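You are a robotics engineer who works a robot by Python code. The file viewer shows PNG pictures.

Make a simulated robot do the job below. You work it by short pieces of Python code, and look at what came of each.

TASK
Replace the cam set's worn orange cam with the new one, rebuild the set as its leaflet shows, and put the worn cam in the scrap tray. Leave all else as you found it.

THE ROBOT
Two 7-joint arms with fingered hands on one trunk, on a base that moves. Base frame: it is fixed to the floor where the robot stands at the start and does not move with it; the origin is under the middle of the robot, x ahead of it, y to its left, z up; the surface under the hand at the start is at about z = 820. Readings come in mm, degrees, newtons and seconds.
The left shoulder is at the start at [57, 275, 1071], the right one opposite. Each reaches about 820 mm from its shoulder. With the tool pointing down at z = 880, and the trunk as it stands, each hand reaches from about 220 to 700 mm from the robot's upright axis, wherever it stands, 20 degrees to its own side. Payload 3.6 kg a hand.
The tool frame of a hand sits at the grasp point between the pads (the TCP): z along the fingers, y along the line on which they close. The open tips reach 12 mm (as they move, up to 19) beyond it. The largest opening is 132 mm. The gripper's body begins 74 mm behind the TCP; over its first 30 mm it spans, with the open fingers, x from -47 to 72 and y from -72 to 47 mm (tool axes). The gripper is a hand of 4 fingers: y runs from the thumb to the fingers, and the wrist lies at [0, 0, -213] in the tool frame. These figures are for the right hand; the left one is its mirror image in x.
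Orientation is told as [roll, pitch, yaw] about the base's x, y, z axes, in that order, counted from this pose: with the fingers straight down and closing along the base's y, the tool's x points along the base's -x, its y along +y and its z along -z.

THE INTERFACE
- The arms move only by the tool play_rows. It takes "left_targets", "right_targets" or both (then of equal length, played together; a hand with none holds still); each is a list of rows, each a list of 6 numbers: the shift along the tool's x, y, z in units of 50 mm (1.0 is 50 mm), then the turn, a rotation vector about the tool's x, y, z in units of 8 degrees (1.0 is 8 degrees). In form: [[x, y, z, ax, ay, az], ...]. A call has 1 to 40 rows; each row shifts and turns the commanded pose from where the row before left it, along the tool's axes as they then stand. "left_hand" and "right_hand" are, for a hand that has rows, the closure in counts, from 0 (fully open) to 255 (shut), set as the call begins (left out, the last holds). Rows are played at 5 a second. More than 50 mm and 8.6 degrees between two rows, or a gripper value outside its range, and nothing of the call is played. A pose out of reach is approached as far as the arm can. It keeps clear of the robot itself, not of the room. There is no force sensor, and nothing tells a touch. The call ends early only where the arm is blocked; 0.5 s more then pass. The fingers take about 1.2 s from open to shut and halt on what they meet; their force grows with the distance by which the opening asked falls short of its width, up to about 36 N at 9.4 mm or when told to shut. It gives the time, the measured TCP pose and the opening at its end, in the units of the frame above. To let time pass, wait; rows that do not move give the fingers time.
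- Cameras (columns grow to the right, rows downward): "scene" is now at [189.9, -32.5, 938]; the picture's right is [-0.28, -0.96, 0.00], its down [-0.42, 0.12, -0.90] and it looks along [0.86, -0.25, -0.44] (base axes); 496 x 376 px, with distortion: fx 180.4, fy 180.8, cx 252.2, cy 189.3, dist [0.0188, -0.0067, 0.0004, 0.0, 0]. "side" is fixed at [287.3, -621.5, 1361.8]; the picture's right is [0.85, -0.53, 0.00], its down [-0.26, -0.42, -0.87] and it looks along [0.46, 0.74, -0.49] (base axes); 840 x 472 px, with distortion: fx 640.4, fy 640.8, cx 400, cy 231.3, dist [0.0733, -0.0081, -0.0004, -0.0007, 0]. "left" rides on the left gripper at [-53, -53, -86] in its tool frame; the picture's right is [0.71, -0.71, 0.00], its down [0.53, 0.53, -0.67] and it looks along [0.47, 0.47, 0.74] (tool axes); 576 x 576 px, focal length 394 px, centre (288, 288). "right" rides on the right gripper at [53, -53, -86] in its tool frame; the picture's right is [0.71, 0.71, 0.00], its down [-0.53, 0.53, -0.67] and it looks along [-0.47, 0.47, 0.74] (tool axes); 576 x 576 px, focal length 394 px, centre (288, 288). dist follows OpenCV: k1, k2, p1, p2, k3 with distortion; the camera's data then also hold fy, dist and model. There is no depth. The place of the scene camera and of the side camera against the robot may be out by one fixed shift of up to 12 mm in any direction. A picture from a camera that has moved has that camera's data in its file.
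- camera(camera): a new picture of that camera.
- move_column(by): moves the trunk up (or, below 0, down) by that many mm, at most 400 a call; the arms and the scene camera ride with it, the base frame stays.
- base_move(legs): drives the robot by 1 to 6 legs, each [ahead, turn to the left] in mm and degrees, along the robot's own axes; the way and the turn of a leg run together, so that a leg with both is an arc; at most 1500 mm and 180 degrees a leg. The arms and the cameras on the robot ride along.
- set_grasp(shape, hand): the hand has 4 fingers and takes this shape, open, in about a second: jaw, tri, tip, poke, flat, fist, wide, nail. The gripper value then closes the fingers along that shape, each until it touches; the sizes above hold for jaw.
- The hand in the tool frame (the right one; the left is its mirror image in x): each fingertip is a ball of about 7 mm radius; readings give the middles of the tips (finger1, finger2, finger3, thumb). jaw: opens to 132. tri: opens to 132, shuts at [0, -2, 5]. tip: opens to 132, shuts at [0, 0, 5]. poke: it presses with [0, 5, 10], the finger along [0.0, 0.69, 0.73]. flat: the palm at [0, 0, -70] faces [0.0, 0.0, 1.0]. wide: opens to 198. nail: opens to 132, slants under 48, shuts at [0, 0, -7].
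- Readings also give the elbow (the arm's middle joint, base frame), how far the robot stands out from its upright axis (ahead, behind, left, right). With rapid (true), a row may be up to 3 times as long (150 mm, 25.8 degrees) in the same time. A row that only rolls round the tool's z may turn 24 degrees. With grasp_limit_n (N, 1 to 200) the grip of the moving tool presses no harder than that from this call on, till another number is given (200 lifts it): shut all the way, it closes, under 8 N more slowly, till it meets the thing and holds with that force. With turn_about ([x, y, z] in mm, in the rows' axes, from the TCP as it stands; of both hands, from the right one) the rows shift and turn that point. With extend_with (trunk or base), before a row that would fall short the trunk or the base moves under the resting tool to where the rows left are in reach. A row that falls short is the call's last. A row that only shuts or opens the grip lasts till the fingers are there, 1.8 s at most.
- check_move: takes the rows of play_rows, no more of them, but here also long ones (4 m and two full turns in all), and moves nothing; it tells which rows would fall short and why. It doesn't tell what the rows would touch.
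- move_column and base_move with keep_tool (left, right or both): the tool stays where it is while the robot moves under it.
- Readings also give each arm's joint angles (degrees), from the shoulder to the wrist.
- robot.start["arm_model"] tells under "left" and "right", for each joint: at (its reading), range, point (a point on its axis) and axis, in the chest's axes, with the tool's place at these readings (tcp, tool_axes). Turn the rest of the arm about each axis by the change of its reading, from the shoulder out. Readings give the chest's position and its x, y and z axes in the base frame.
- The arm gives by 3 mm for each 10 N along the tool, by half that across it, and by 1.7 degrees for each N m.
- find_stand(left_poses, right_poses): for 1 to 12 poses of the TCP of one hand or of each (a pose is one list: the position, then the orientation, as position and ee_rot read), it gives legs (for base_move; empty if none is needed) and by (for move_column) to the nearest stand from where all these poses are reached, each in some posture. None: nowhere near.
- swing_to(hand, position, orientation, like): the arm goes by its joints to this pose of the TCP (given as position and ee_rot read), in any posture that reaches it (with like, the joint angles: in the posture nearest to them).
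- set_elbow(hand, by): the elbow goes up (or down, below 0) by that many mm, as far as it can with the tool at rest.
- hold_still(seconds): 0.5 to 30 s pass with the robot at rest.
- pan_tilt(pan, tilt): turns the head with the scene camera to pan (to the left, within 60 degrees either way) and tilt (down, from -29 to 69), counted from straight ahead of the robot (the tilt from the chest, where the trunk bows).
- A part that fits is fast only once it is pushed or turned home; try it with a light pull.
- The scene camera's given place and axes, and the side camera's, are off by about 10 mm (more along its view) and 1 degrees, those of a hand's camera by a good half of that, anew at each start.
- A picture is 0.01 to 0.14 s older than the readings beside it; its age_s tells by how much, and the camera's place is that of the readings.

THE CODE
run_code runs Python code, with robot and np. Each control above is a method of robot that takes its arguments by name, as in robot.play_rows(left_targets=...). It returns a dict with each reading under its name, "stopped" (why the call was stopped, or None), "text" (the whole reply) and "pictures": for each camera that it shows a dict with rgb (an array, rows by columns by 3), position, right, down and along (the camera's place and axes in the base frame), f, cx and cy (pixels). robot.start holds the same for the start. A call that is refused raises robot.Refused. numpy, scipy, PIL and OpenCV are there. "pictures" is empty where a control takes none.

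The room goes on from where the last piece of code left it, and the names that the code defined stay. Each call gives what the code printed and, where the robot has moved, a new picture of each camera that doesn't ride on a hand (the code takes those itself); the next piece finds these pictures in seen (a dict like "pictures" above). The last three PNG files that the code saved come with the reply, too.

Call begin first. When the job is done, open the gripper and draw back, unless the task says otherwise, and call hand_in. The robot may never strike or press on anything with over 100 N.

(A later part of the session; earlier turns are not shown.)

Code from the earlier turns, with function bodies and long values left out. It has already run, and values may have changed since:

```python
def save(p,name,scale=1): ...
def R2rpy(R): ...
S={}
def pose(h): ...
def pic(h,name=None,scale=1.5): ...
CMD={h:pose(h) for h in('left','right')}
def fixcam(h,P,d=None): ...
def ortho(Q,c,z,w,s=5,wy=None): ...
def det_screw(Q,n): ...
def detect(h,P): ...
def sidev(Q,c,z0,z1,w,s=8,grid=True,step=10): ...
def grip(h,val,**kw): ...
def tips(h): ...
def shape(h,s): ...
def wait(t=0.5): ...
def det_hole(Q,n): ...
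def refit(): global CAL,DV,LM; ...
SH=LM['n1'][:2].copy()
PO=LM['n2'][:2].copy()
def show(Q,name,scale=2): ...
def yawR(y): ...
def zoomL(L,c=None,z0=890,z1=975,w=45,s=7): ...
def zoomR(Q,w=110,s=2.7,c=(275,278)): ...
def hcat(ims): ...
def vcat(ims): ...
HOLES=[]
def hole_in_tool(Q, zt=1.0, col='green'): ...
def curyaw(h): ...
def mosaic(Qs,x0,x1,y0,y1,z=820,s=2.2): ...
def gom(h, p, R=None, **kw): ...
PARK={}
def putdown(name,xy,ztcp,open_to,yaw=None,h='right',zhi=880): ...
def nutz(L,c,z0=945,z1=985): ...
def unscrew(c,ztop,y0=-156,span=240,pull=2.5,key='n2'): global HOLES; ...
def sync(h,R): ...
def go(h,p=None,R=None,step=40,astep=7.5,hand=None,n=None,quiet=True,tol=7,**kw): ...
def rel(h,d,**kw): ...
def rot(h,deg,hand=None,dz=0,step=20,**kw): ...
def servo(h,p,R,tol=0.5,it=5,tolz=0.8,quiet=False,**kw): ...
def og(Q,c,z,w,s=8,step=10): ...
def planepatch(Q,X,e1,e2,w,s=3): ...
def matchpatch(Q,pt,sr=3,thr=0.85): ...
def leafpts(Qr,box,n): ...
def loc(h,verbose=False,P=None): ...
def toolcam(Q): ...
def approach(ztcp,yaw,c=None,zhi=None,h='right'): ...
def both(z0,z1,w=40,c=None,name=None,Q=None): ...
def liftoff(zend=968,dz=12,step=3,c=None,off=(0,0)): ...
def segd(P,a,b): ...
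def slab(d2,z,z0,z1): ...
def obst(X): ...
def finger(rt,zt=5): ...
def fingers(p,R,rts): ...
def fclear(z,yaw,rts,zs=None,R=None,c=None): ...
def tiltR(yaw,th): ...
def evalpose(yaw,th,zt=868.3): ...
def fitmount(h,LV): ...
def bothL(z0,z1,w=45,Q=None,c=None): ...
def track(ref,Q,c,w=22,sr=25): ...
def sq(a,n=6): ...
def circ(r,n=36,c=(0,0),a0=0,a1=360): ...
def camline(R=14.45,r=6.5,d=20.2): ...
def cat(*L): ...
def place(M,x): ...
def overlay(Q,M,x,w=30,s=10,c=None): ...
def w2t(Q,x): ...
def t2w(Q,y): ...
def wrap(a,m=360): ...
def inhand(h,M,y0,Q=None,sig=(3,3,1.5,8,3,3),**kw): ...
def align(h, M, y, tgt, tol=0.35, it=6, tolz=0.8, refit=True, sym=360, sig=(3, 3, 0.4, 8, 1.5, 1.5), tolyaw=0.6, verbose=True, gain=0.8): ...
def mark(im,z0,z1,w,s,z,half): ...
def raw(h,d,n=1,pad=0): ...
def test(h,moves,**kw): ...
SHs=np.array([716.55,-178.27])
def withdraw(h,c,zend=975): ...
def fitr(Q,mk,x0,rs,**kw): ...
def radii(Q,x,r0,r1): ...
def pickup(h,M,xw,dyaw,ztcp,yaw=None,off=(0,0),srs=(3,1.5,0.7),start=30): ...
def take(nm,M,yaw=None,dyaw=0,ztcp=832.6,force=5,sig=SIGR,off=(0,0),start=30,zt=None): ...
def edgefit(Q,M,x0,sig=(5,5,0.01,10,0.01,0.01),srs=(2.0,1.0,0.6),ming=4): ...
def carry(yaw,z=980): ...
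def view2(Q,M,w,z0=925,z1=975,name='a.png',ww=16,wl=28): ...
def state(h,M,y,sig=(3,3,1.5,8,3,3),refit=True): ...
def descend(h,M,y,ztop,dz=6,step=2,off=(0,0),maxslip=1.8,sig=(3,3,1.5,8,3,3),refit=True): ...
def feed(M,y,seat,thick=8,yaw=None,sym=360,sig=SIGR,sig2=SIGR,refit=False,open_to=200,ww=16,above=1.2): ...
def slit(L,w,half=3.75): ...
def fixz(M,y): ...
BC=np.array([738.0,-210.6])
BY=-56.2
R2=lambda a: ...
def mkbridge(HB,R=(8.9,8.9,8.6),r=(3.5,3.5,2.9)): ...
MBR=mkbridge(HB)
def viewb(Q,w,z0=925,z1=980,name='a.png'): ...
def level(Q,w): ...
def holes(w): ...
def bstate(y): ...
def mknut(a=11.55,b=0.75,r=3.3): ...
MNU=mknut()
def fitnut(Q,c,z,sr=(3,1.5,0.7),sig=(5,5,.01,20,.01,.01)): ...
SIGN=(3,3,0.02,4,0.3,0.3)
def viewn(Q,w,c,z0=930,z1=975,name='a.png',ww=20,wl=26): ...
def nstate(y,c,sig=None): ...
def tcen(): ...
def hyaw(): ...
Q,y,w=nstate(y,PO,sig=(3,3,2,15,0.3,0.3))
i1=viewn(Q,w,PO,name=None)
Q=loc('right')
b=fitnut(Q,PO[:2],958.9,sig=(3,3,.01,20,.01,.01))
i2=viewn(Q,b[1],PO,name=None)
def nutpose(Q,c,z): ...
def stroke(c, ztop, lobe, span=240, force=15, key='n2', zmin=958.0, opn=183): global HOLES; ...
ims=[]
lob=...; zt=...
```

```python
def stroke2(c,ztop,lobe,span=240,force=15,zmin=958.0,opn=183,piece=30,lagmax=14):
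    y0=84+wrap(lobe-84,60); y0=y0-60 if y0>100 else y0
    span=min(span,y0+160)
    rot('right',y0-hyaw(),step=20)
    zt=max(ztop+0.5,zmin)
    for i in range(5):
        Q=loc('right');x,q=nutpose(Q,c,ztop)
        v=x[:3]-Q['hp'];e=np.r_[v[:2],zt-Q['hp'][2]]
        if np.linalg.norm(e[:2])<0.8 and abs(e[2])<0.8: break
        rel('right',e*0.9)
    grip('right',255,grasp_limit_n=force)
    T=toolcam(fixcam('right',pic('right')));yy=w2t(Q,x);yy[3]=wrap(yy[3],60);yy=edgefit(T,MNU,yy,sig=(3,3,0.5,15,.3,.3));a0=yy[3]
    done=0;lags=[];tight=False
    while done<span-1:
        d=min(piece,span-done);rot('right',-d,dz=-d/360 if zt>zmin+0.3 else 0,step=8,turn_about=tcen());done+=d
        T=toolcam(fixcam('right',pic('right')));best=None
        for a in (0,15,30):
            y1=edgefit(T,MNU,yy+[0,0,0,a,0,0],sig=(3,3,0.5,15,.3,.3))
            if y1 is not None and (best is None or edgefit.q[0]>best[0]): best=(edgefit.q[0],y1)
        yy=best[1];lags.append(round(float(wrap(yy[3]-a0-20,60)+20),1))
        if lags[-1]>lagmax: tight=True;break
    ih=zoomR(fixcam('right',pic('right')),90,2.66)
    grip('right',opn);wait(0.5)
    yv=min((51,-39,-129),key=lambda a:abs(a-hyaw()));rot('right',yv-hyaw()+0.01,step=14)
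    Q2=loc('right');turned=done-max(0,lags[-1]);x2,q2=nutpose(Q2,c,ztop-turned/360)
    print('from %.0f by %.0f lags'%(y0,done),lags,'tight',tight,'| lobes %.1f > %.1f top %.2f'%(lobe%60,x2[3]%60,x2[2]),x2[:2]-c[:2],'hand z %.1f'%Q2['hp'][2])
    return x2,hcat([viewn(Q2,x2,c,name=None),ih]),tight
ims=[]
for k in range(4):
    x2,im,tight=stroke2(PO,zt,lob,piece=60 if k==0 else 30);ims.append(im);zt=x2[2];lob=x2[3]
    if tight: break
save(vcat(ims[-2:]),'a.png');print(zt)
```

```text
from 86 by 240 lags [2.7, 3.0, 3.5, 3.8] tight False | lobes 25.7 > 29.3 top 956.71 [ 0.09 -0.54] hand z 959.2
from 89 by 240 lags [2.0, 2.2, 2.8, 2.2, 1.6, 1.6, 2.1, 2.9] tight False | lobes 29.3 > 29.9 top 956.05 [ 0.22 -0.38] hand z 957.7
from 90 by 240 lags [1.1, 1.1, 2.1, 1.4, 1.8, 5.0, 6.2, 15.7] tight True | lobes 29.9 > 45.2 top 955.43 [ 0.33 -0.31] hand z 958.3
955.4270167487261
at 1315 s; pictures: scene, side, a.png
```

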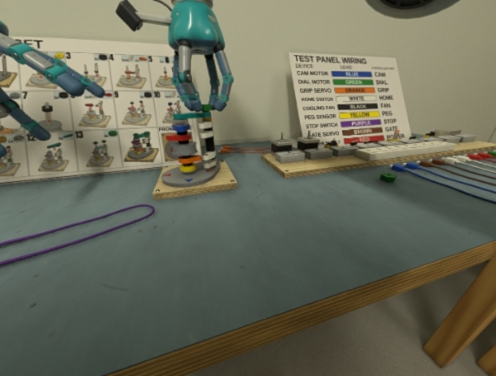

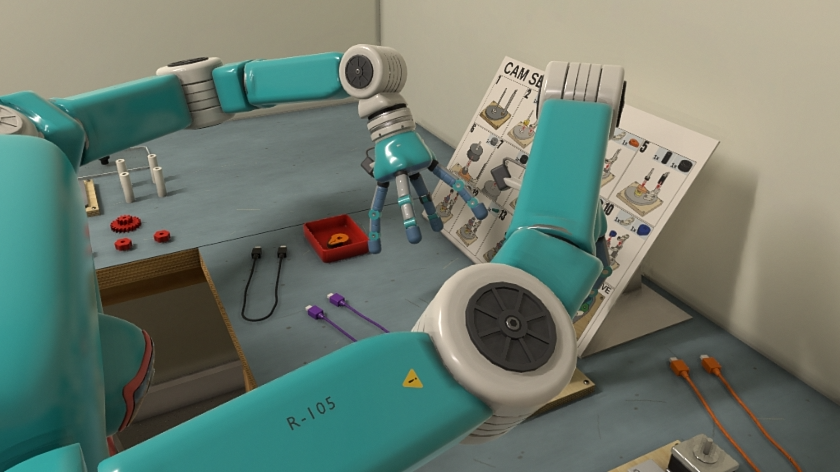

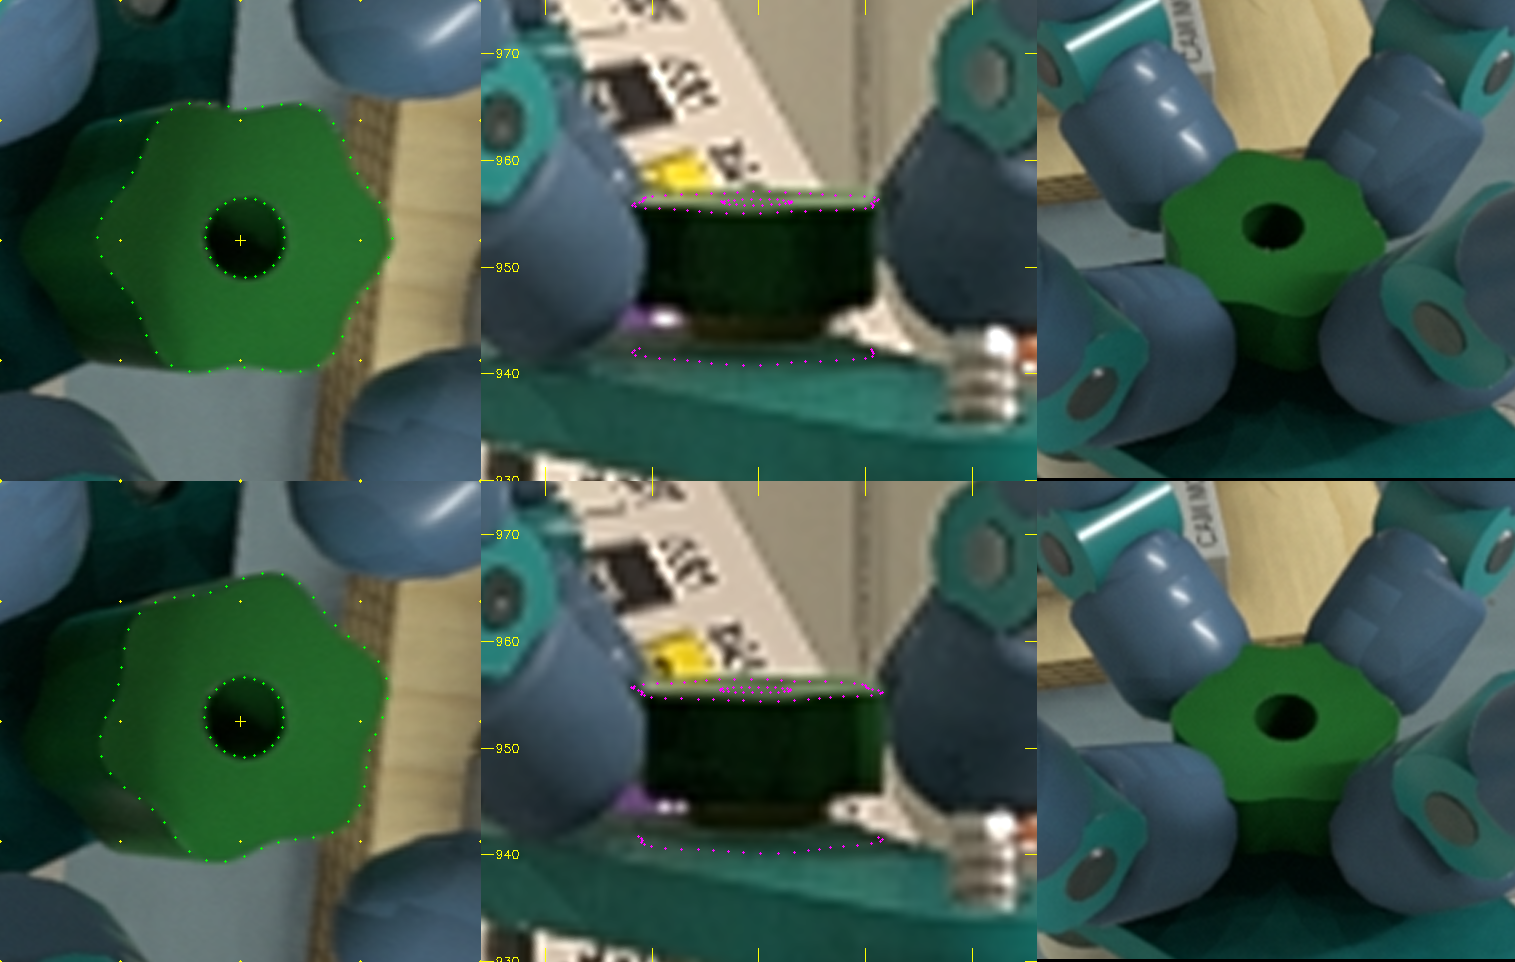

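```python
print(S['right_elbow'],S['right_joint_angles'] if 'right_joint_angles' in S else [k for k in S if 'right' in k])
x2,im,tight=stroke2(PO,zt,lob,span=90,piece=15,lagmax=20,force=20);zt=x2[2];lob=x2[3]
save(im,'a.png');print(zt,S['right_elbow'])
```

```text
[505.1, -377.9, 1087.5] ['right_position', 'right_ee_rot', 'right_finger_gap', 'right_shape', 'right_fingertips', 'right_joint angles', 'right_elbow', "right joints allow a turn about the tool's z of"]
from 45 by 75 lags [4.5, 6.7, 11.2, 16.5, 30.5] tight True | lobes 45.2 > 0.3 top 955.30 [ 0.58 -0.08] hand z 957.4
955.3041626876246 [506.9, -382.2, 1091.9]
at 1326 s; pictures: scene, side, a.png
```

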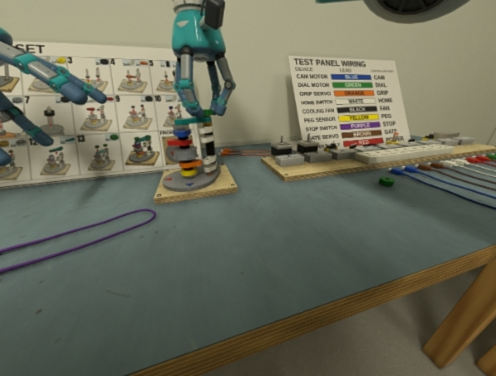

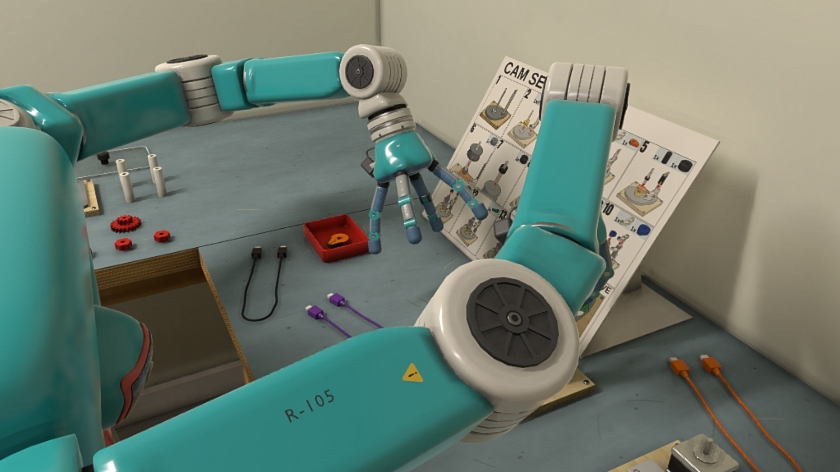

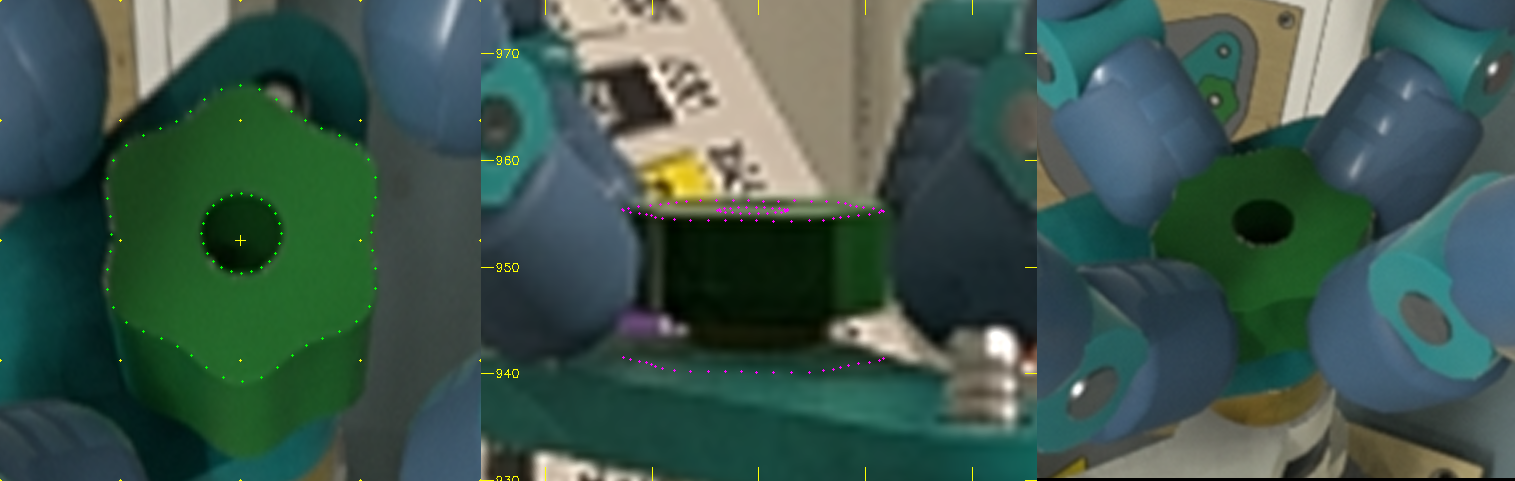

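```python
Q=withdraw('right',PO[:2],992)
x=edgefit(Q,MBR,[*BC,942.3,BY,0,0],sig=(3,3,1,3,4,4));print('bridge',x,edgefit.q)
px,py=564.5,-517.4
go('right',[px,py,992],yawR(-20),step=25)
go('right',[px,py,868],step=20)
Q=fixcam('right',pic('right'));b=fitnut(Q,(px,py),834.1);print(b,S['right_elbow'])
save(hcat([overlay(Q,MNU,b[1],22,12),np.rot90(Q['rgb'],2).copy()]),'a.png')
```

```text
bridge [ 738.27 -211.07  942.97  -54.93    1.17    2.09] (73, 132)
(65, array([ 565.56, -517.51,  834.1 ,   50.4 ,   -0.  ,    0.  ])) [317.3, -674.9, 1087.0]
at 1334 s; pictures: scene, side, a.png
```

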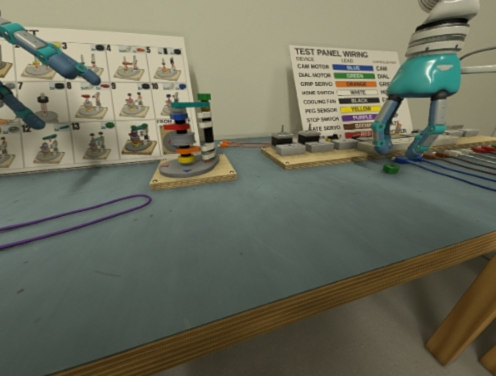

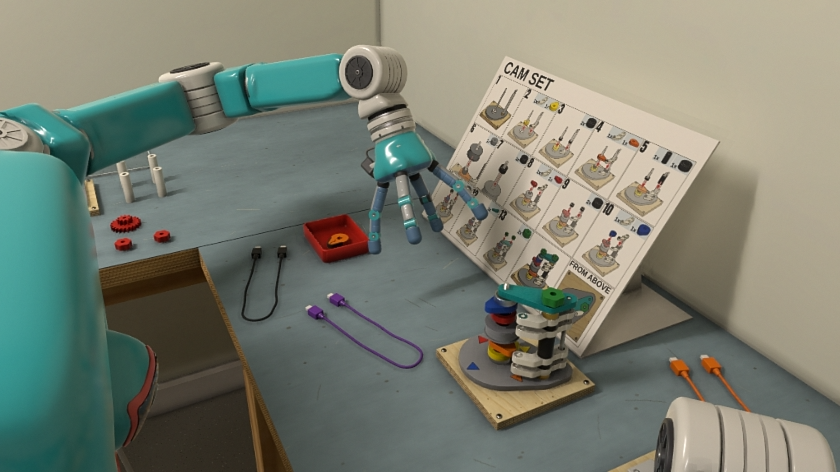

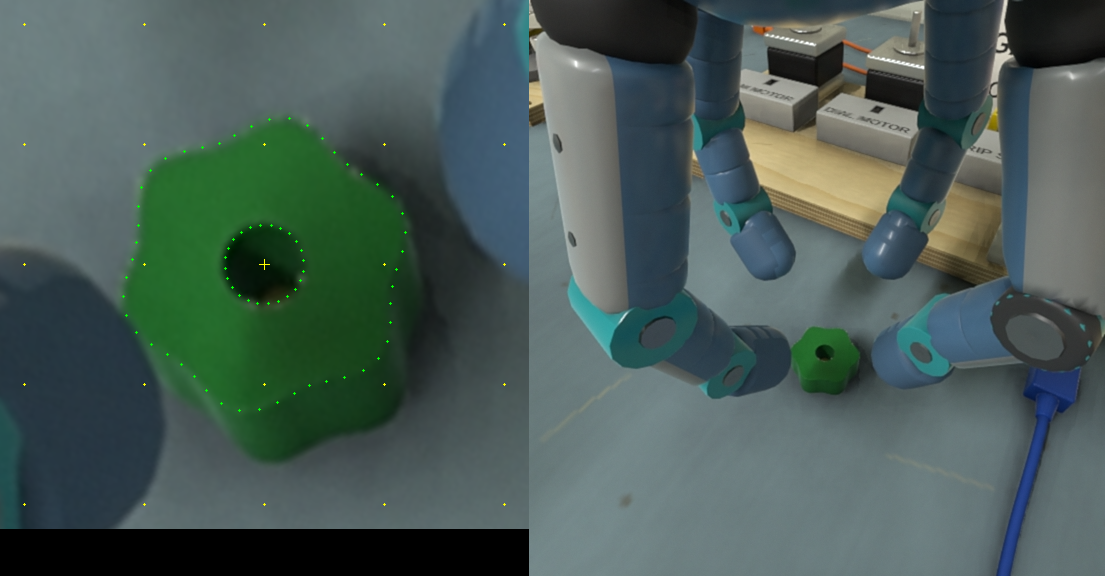

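```python
x=b[1].copy();x[3]-=60;PARK['nut1']['x']=x
y=take('nut1',MNU,dyaw=0,ztcp=834.8,force=15,sig=SIGN)
p=pose('right')[0];go('right',[p[0],p[1],992],step=20)
go('right',[*SH[:2],992],yawR(-41),step=25)
y,T=inhand('right',MNU,y,sig=SIGN)
y[2]=-0.5;y[4:]=0
Q,y,w=align('right',MNU,y,[*SHs,966,None],sig=SIGN,it=10,gain=0.9)
print(w);im=viewn(Q,w,SH)
```

```text
pick [ 565.87 -517.24  867.21] [ 563.6  -518.14  834.1    -9.42] (59, 72) in hand [ -2.01  -1.42 -33.11   0.07]
  pick [ 561.93 -516.98  849.71] [ 563.11 -518.02  834.1    -9.96] (56, 72) in hand [  1.38  -0.88 -15.61  -0.41]
  pick [ 565.39 -516.57  836.99] [ 564.19 -517.74  834.1    -9.8 ] (62, 72) in hand [-0.99 -1.36 -2.89  0.27]
  pick [ 563.22 -517.02  837.19] [ 563.36 -517.48  834.1   -10.01] (56, 72) in hand [ 0.19 -0.43 -3.09  0.08]
  pick [ 564.89 -519.18  835.04] [ 563.85 -519.49  834.1    -9.71] (54, 72) in hand [-0.98 -0.49 -0.94  0.35]
  in hand [-0.43 -0.07 -0.94  1.59 -0.04  0.21] (56, 72) gap 18.5
  in hand [-0.05  0.23 -0.94  3.67 -0.27  0.41] (53, 72) gap 18.4
[[16.8, 0.2, 4.7], [0.3, 17.6, 5.6], [-16.0, 0.5, 4.5], [-0.1, -15.8, 5.0]]
  in hand [ 0.21  0.21 -0.94  1.37 -0.51  0.65] (55, 72) gap 18.2
  align 10 e [-0.79  0.94  0.22] eyaw 0.0 tilt [-0.08  2.08] y [-0.76 -0.71 -0.52  3.24] (53, 72) n 14
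[ 717.34 -179.21  965.78  -37.58   -0.08    2.08]
at 1355 s; pictures: scene, side, t.png, a.png
```

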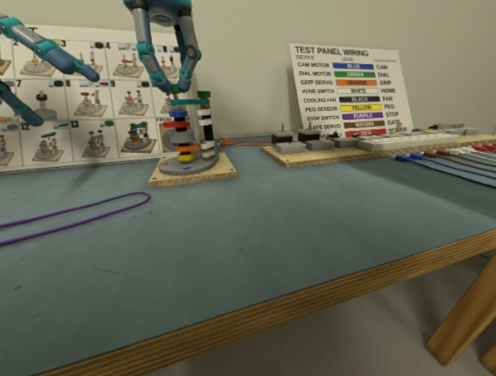

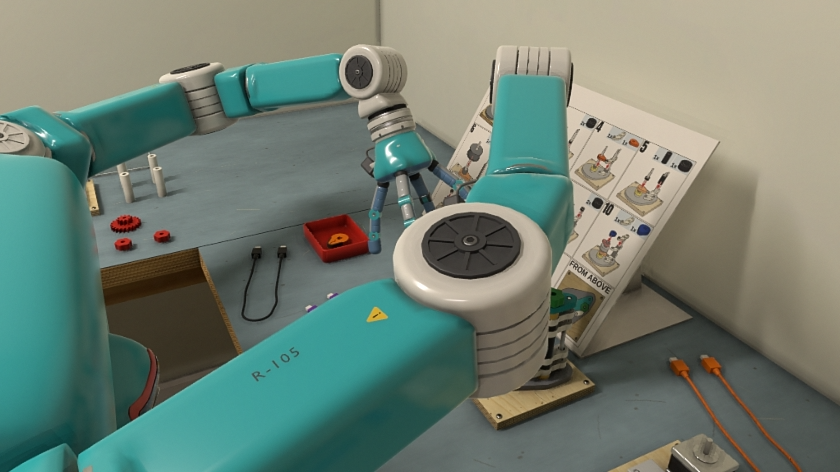

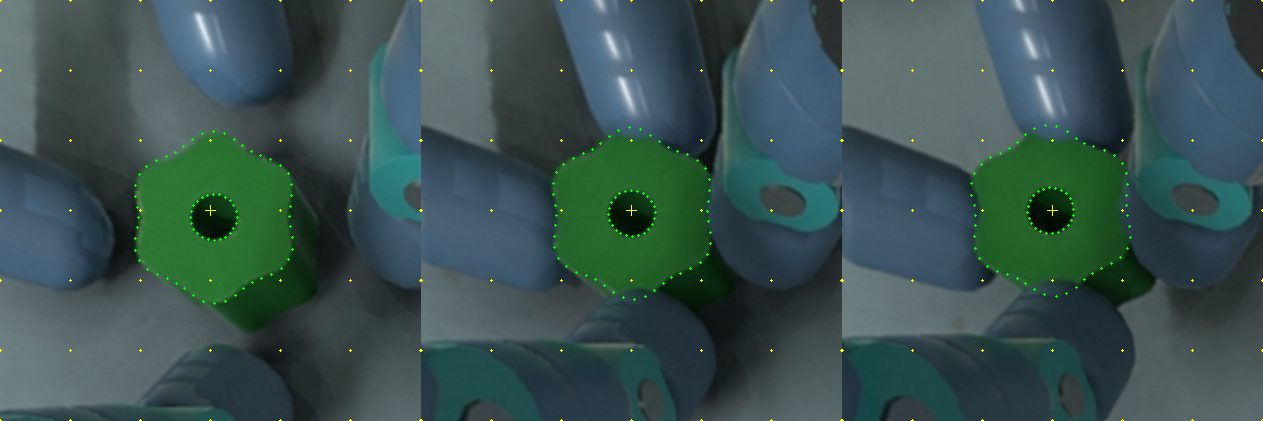

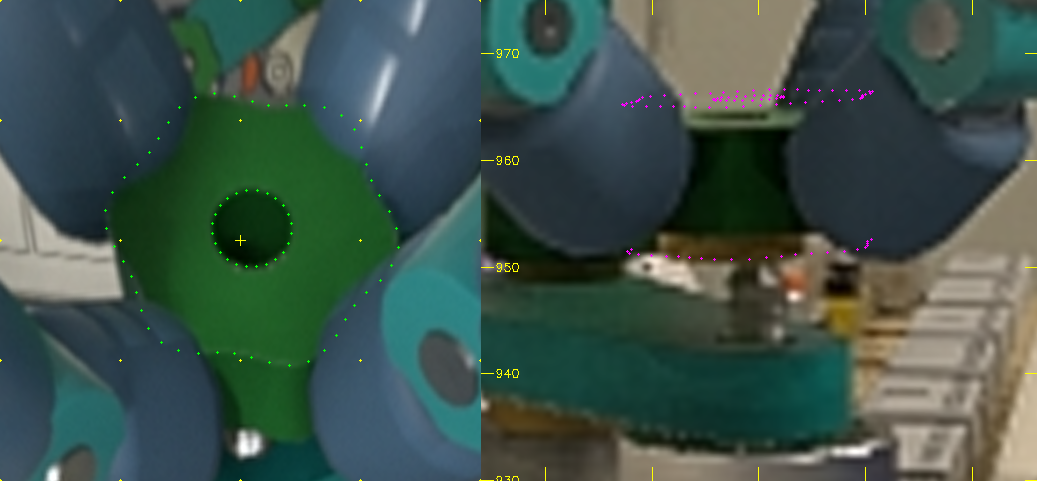

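```python
rel('right',[-1.5,0.5,2])
y=np.array([0.35,0.3,-2.3,3.2,0,0])
Q,y,w=align('right',MNU,y,[*SHs,965,None],sig=SIGN,it=14,tol=0.35,gain=0.8)
print(w);im=viewn(Q,w,SH)
```

```text
align 8 e [ 0.05 -0.11  0.75] eyaw 0.0 tilt [-0.58  1.45] y [ 0.38  0.38 -2.31  3.47] (53, 72) n 15
[ 716.5  -178.16  964.25  -37.43   -0.58    1.45]
at 1361 s; pictures: scene, side, a.png
```

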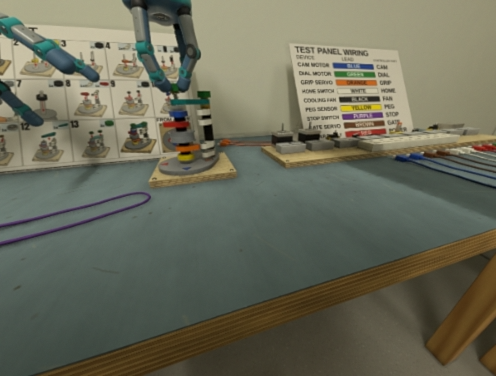

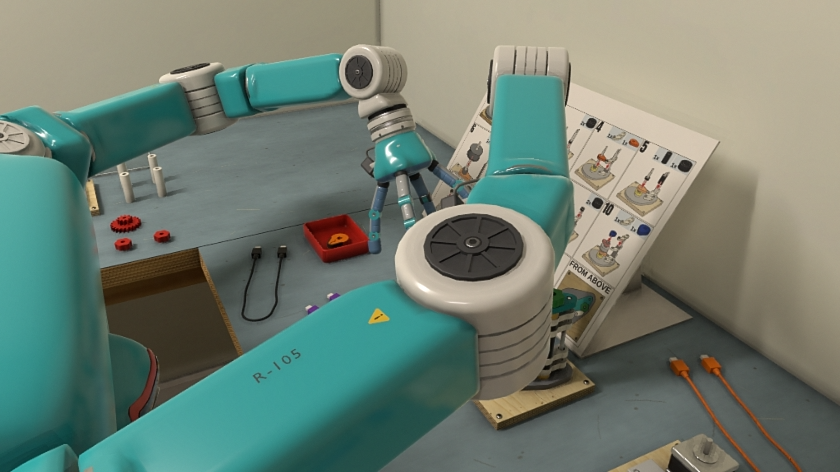

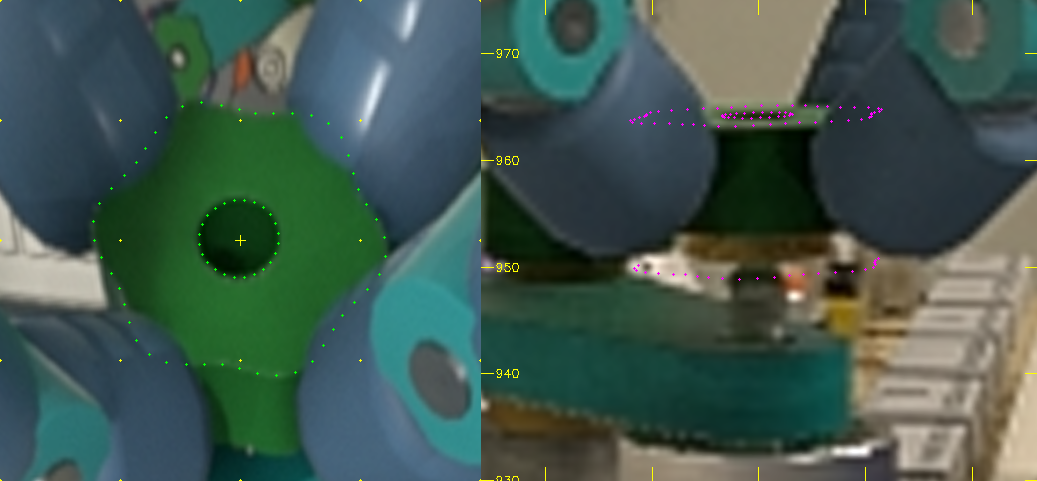

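```python
SN=(3,3,1.0,15,0.3,0.3)
rel('right',[0,0,-3.2],step=0.8);Q,y,w=nstate(y,SH);i1=viewn(Q,w,SH,name=None)
rel('right',[*(SHs-w[:2])*0.6,-1.3],step=0.7);Q,y,w=nstate(y,SH);i2=viewn(Q,w,SH,name=None)
save(vcat([i1,i2]),'a.png')
```

```text
nut [-0.12  0.  ] top 961.7 yaw -37.9 hand z 964.0 read z 963.8 | y [ 0.42  0.31 -2.31  2.99] (51, 72) 14 17.8
 nut [0.22 0.01] top 961.3 yaw -36.9 hand z 963.6 read z 963.4 | y [ 0.51  0.47 -2.31  3.97] (52, 72) 14 17.9
at 1363 s; pictures: scene, side, a.png
```

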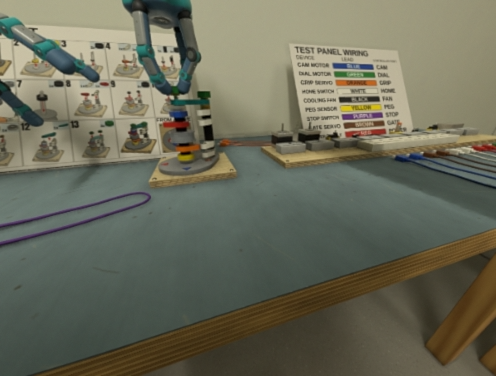

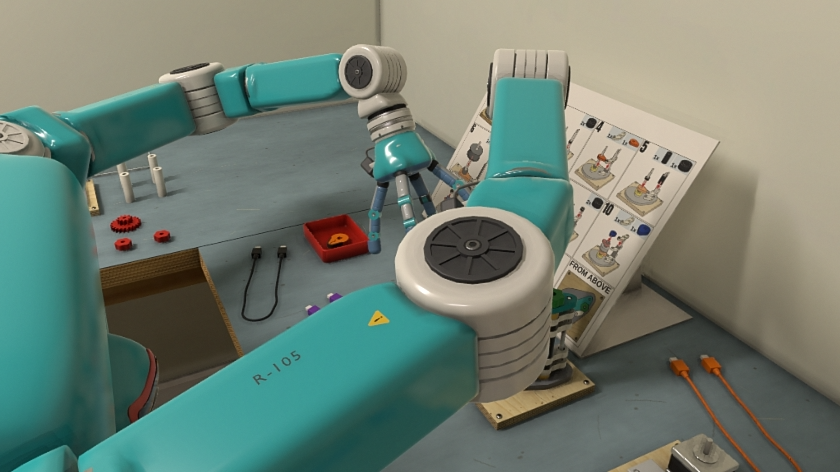

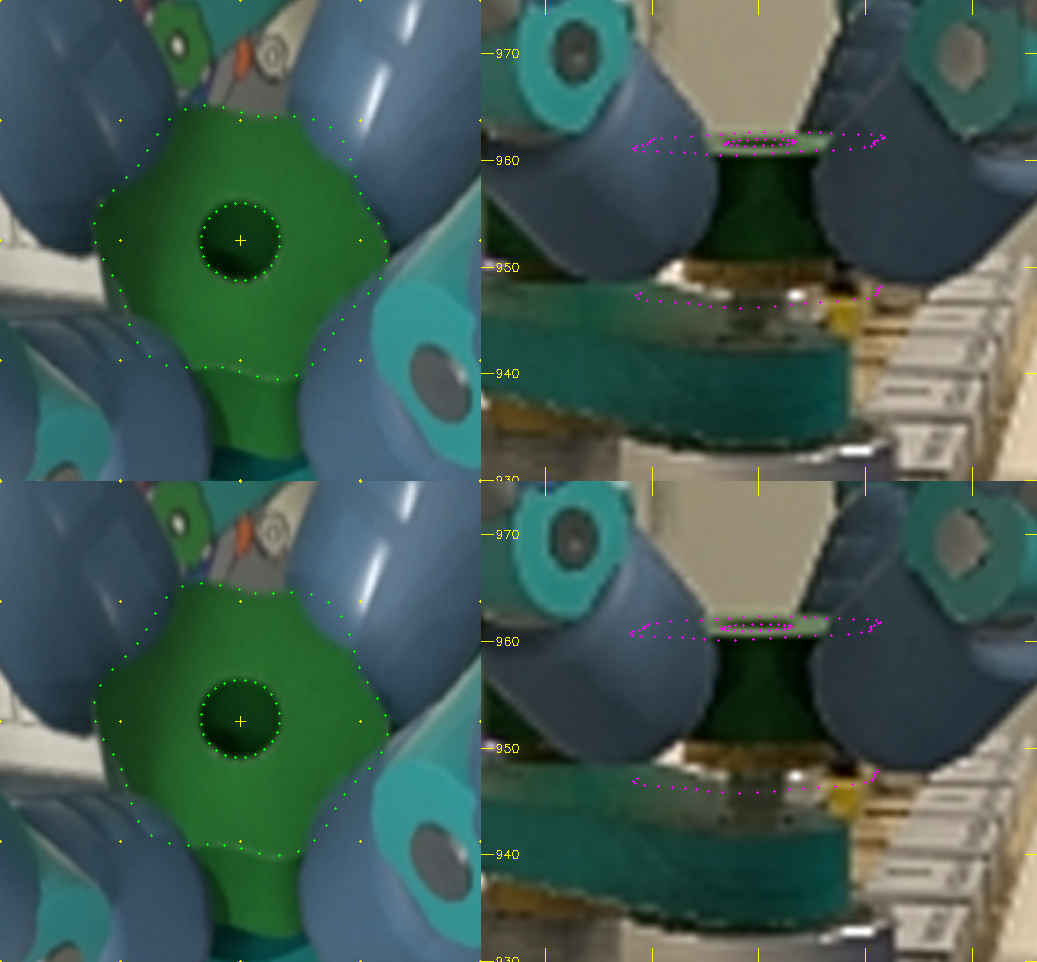

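```python
rot('right',84-hyaw(),step=12,turn_about=tcen());Q,y,w=nstate(y,SH)
rot('right',-240,dz=-1.2,step=12,turn_about=tcen());Q,y,w=nstate(y,SH)
rel('right',[0,0,2.5],step=1.3);Q,y,w=nstate(y,SH,sig=(3,3,2,15,0.3,0.3));i1=viewn(Q,w,SH,name=None)
rel('right',[0,0,-2.0],step=1.3)
grip('right',183);wait(0.5)
rot('right',27,step=14)
Q=loc('right');x2,q=nutpose(Q,SH,960.8);print(x2,q,Q['hp'],Q['n'])
i2=viewn(Q,x2,SH,name=None)
save(vcat([i1,i2]),'a.png')
```

```text
nut [ 0.73 -3.62] top 960.2 yaw 78.4 hand z 962.5 read z 961.6 | y [ 0.38  0.76 -2.31 -4.88] (23, 72) 3 18.1
 nut [3.73 3.74] top 959.3 yaw -159.6 hand z 961.6 read z 961.2 | y [-0.49  0.02 -2.31 -3.72] (27, 72) 5 18.0
 nut [6.27 4.91] top 961.8 yaw -155.8 hand z 961.9 read z 961.5 | y [-3.35 -0.04 -0.15  0.1 ] (19, 72) 5 18.2
[ 716.78 -178.31  960.8    31.1     0.     -0.  ] 62 [ 719.33 -172.68  960.12] 7
at 1375 s; pictures: scene, side, a.png
```

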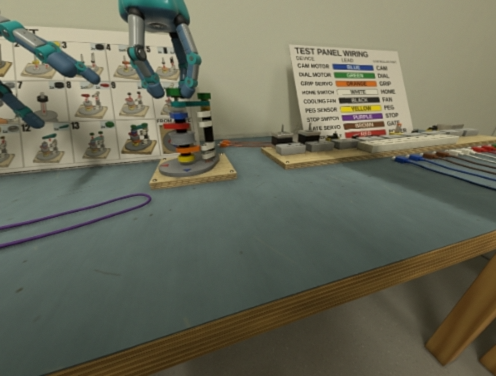

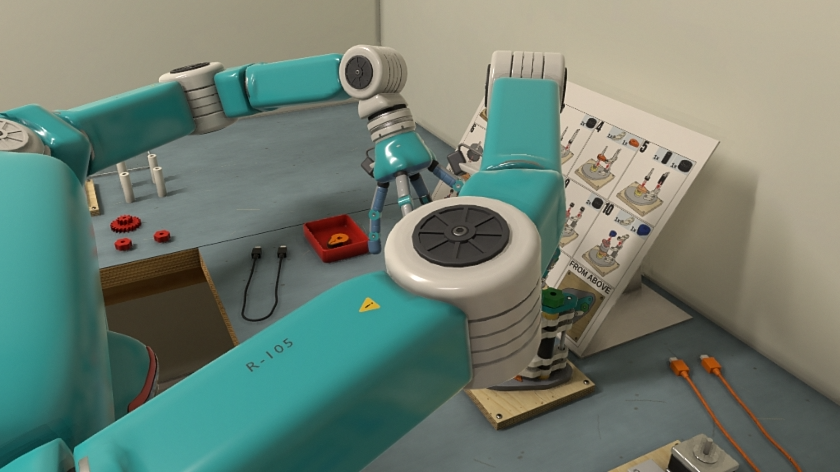

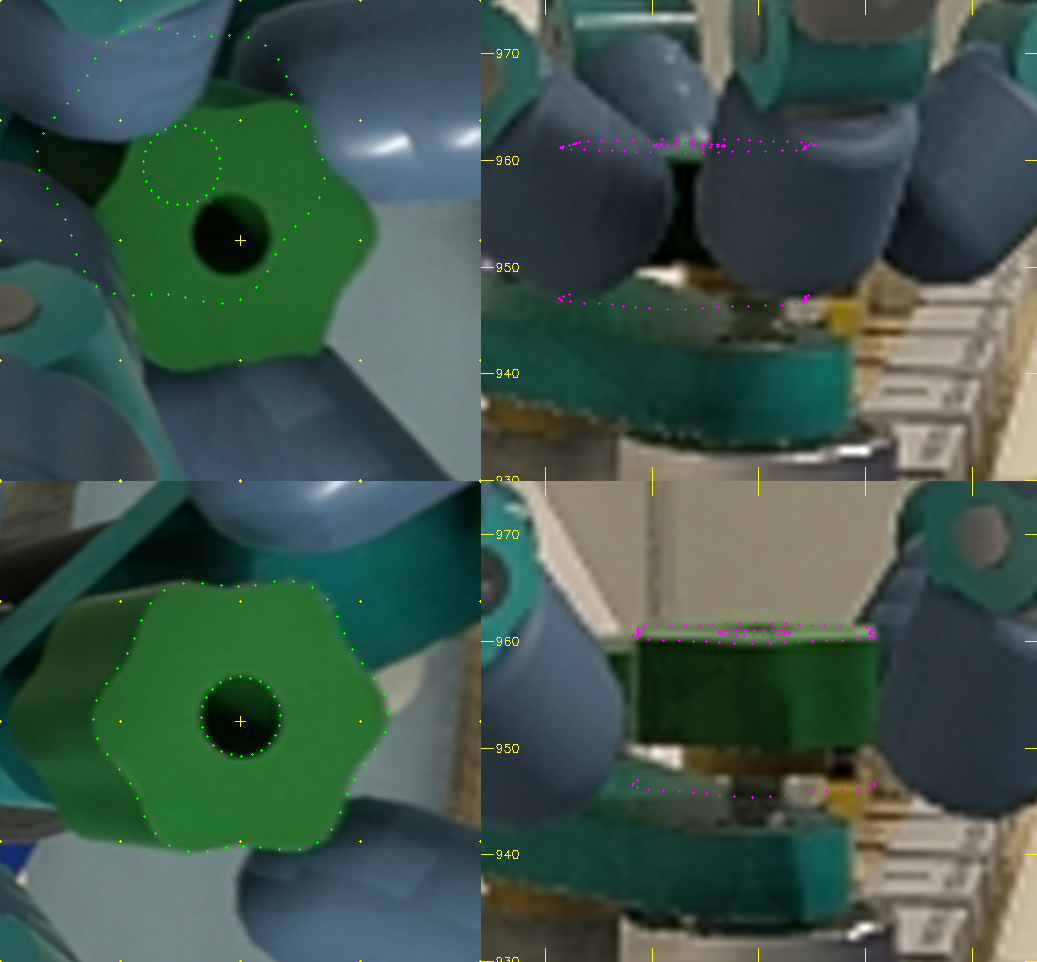

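```python
def centre(c,ztop,zt,tol=0.8,it=5):
    for i in range(it):
        Q=loc('right');x,q=nutpose(Q,c,ztop)
        v=(x[:3] if q>40 else np.r_[c[:2],0])-Q['hp'];e=np.r_[v[:2],zt-Q['hp'][2]]
        if np.linalg.norm(e[:2])<tol and abs(e[2])<0.8: break
        rel('right',e*0.9)
    return Q,x
def stroke3(c,ztop,lobe,span=240,force=15,zmin=958.0,opn=183,piece=60,lagmax=14):
    y0=84+wrap(lobe-84,60); y0=y0-60 if y0>100 else y0
    span=min(span,y0+160);zt=max(ztop+0.7,zmin);offs=[]
    while y0-hyaw()>1:
        centre(c,ztop,zt,tol=1.5,it=2);rot('right',min(110,y0-hyaw()),step=20)
    Q,x=centre(c,ztop,zt)
    grip('right',255,grasp_limit_n=force)
    T=toolcam(fixcam('right',pic('right')));yy=w2t(Q,x);yy[3]=wrap(yy[3],60);yy=edgefit(T,MNU,yy,sig=(3,3,0.5,15,.3,.3),srs=(3,1.5,0.7));a0=yy[3]
    done=0;lags=[];tight=False
    while done<span-1:
        d=min(piece,span-done);rot('right',-d,dz=-d/360 if zt>zmin+0.3 else 0,step=10,turn_about=tcen());done+=d
        t=np.array(tcen());offs.append(round(float(np.linalg.norm(t)),1))
        if np.linalg.norm(t)>2: rel('right',CMD['right'][1]@t*0.6)
        T=toolcam(fixcam('right',pic('right')));best=None;t=tcen()
        for a in (0,15,30):
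            y1=edgefit(T,MNU,np.r_[-t[0],t[1],yy[2],yy[3]+a,0,0],sig=(3,3,0.5,15,.3,.3),srs=(3,1.5,0.7))
            if y1 is not None and (best is None or edgefit.q[0]>best[0]): best=(edgefit.q[0],y1)
        yy=best[1];lags.append(round(float(wrap(yy[3]-a0-20,60)+20),1))
        if lags[-1]>lagmax and best[0]>35: tight=True;break
    ih=zoomR(fixcam('right',pic('right')),90,2.66)
    grip('right',opn);wait(0.5)
    yv=min((51,-39,-129),key=lambda a:abs(a-hyaw()));rot('right',yv-hyaw()+0.01,step=14)
    Q2=loc('right');turned=done-max(0,lags[-1]);x2,q2=nutpose(Q2,c,ztop-turned/360)
    print('from %.0f by %.0f lags'%(y0,done),lags,'offs',offs,'tight',tight,'| lobes %.1f > %.1f top %.2f'%(lobe%60,x2[3]%60,x2[2]),x2[:2]-c[:2],'hand',Q2['hp']-np.r_[c[:2],0])
    return x2,hcat([viewn(Q2,x2,c,name=None),ih]),tight
zt=960.8;lob=x2[3];ims=[]
centre(SH,zt,zt+0.7)
for k in range(2):
    x2,im,tight=stroke3(SH,zt,lob);ims.append(im);zt=x2[2];lob=x2[3]
    if tight: break
save(vcat(ims[-2:]),'a.png');print(zt,S['right_elbow'])
```

```text
from 91 by 240 lags [2.9, 1.9, 2.6, 2.5] offs [1.0, 1.0, 0.6, 0.6] tight False | lobes 31.1 > 33.1 top 960.14 [ 0.43 -0.16] hand [ -0.15   0.71 960.9 ]
from 93 by 240 lags [4.2, 4.3, 7.1, 4.2] offs [1.0, 0.7, 1.3, 1.3] tight False | lobes 33.1 > 37.5 top 959.49 [ 0.46 -0.06] hand [  1.69   2.64 961.6 ]
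959.4855573255821 [504.9, -362.2, 1113.3]
at 1408 s; pictures: scene, side, a.png
```

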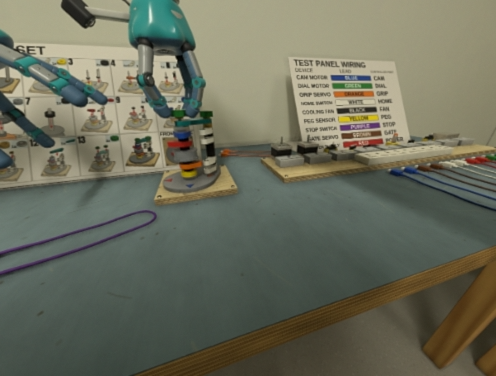

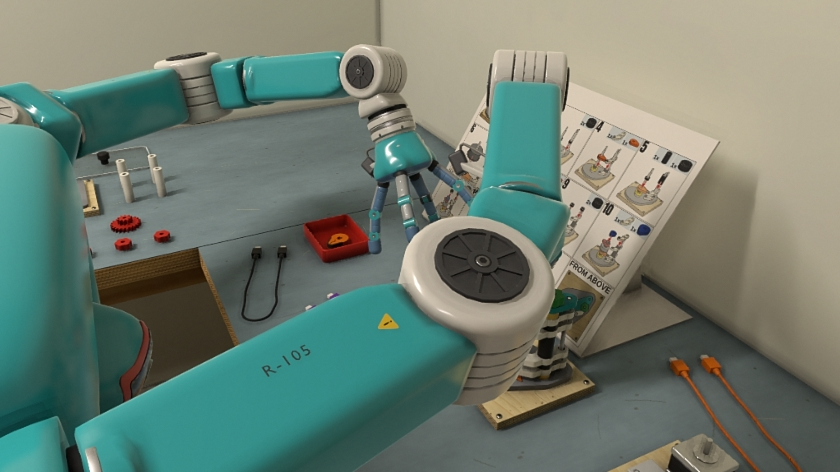

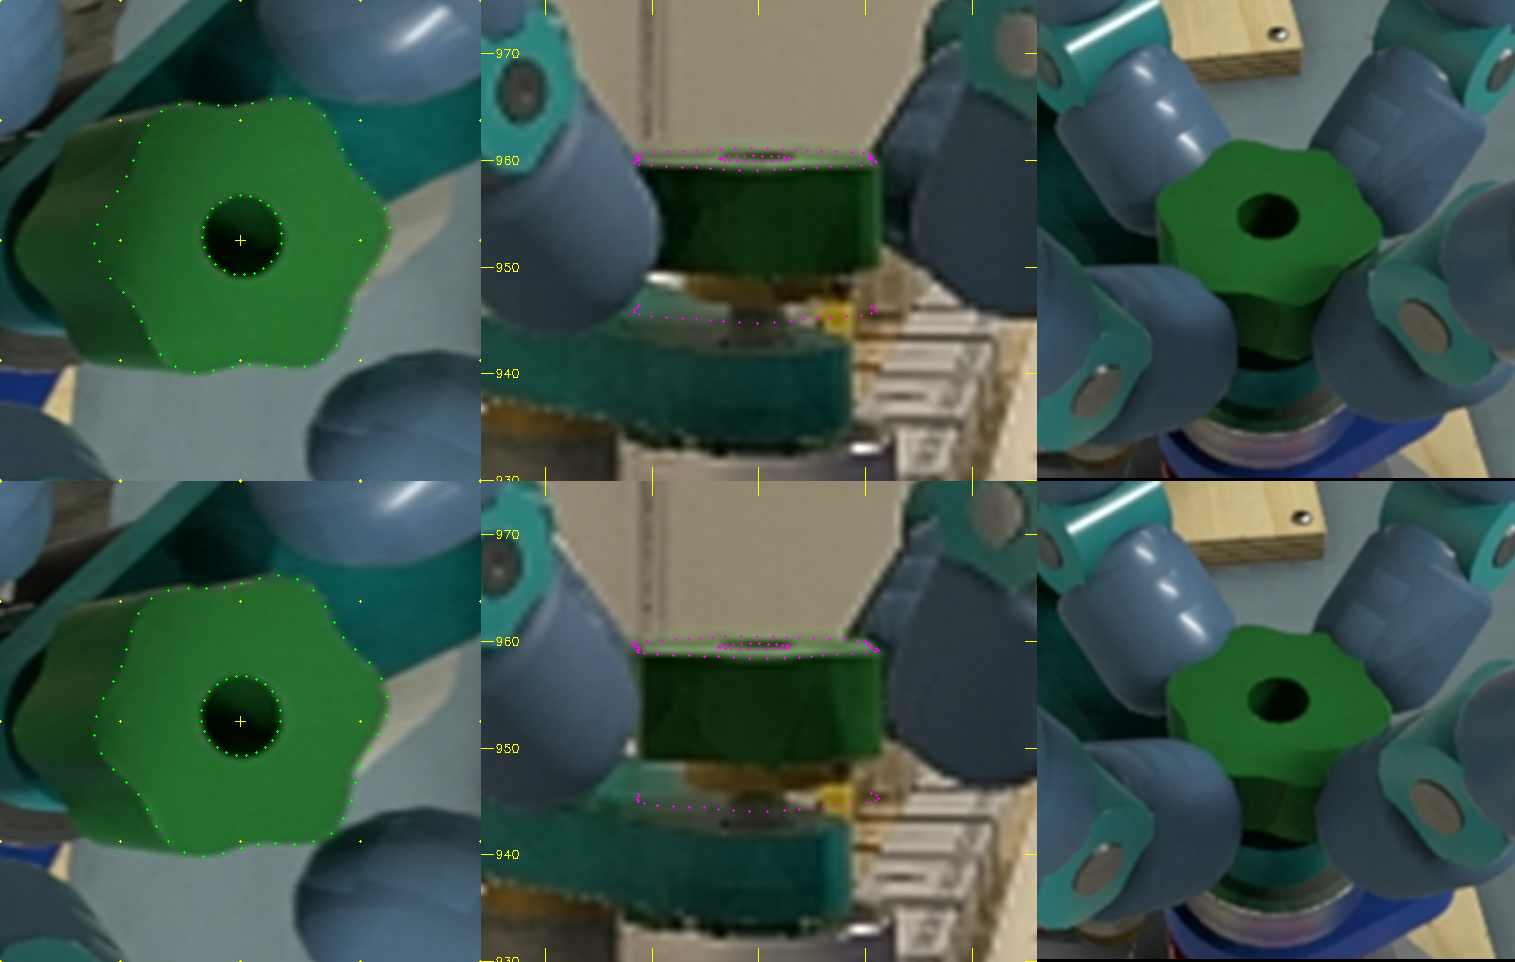

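```python
ims=[]
for k in range(4):
    x2,im,tight=stroke3(SH,zt,lob,piece=60 if k<2 else 30);ims.append(im);zt=x2[2];lob=x2[3]
    if tight: break
save(vcat(ims[-2:]),'a.png');print(zt,S['right_elbow'])
```

```text
from 98 by 240 lags [1.5, 1.1, 0.7, 0.3] offs [1.5, 1.6, 0.7, 1.2] tight False | lobes 37.5 > 37.1 top 958.82 [ 0.5  -0.14] hand [ -0.1   -1.22 960.88]
from 97 by 240 lags [1.6, 2.2, 2.5, 1.3] offs [0.1, 0.5, 0.1, 0.1] tight False | lobes 37.1 > 38.1 top 958.16 [ 0.21 -0.04] hand [ -0.02  -0.07 960.41]
from 98 by 240 lags [2.3, 3.4, 3.7, 3.5, 2.3, 3.3, 1.8, 3.3] offs [0.2, 0.7, 0.7, 0.7, 0.7, 0.6, 0.3, 0.3] tight False | lobes 38.1 > 41.1 top 957.50 [ 0.2  -0.03] hand [  2.11  -0.3  958.62]
from 41 by 201 lags [1.7, 0.5, 0.6, 1.6, 1.8, 2.8, 3.5] offs [1.4, 0.2, 0.2, 0.4, 0.2, 0.2, 0.2] tight False | lobes 41.1 > 24.0 top 956.95 [0.08 0.05] hand [ -0.34  -0.1  957.08]
956.9505529943071 [507.4, -363.9, 1097.8]
at 1475 s; pictures: scene, side, a.png
```

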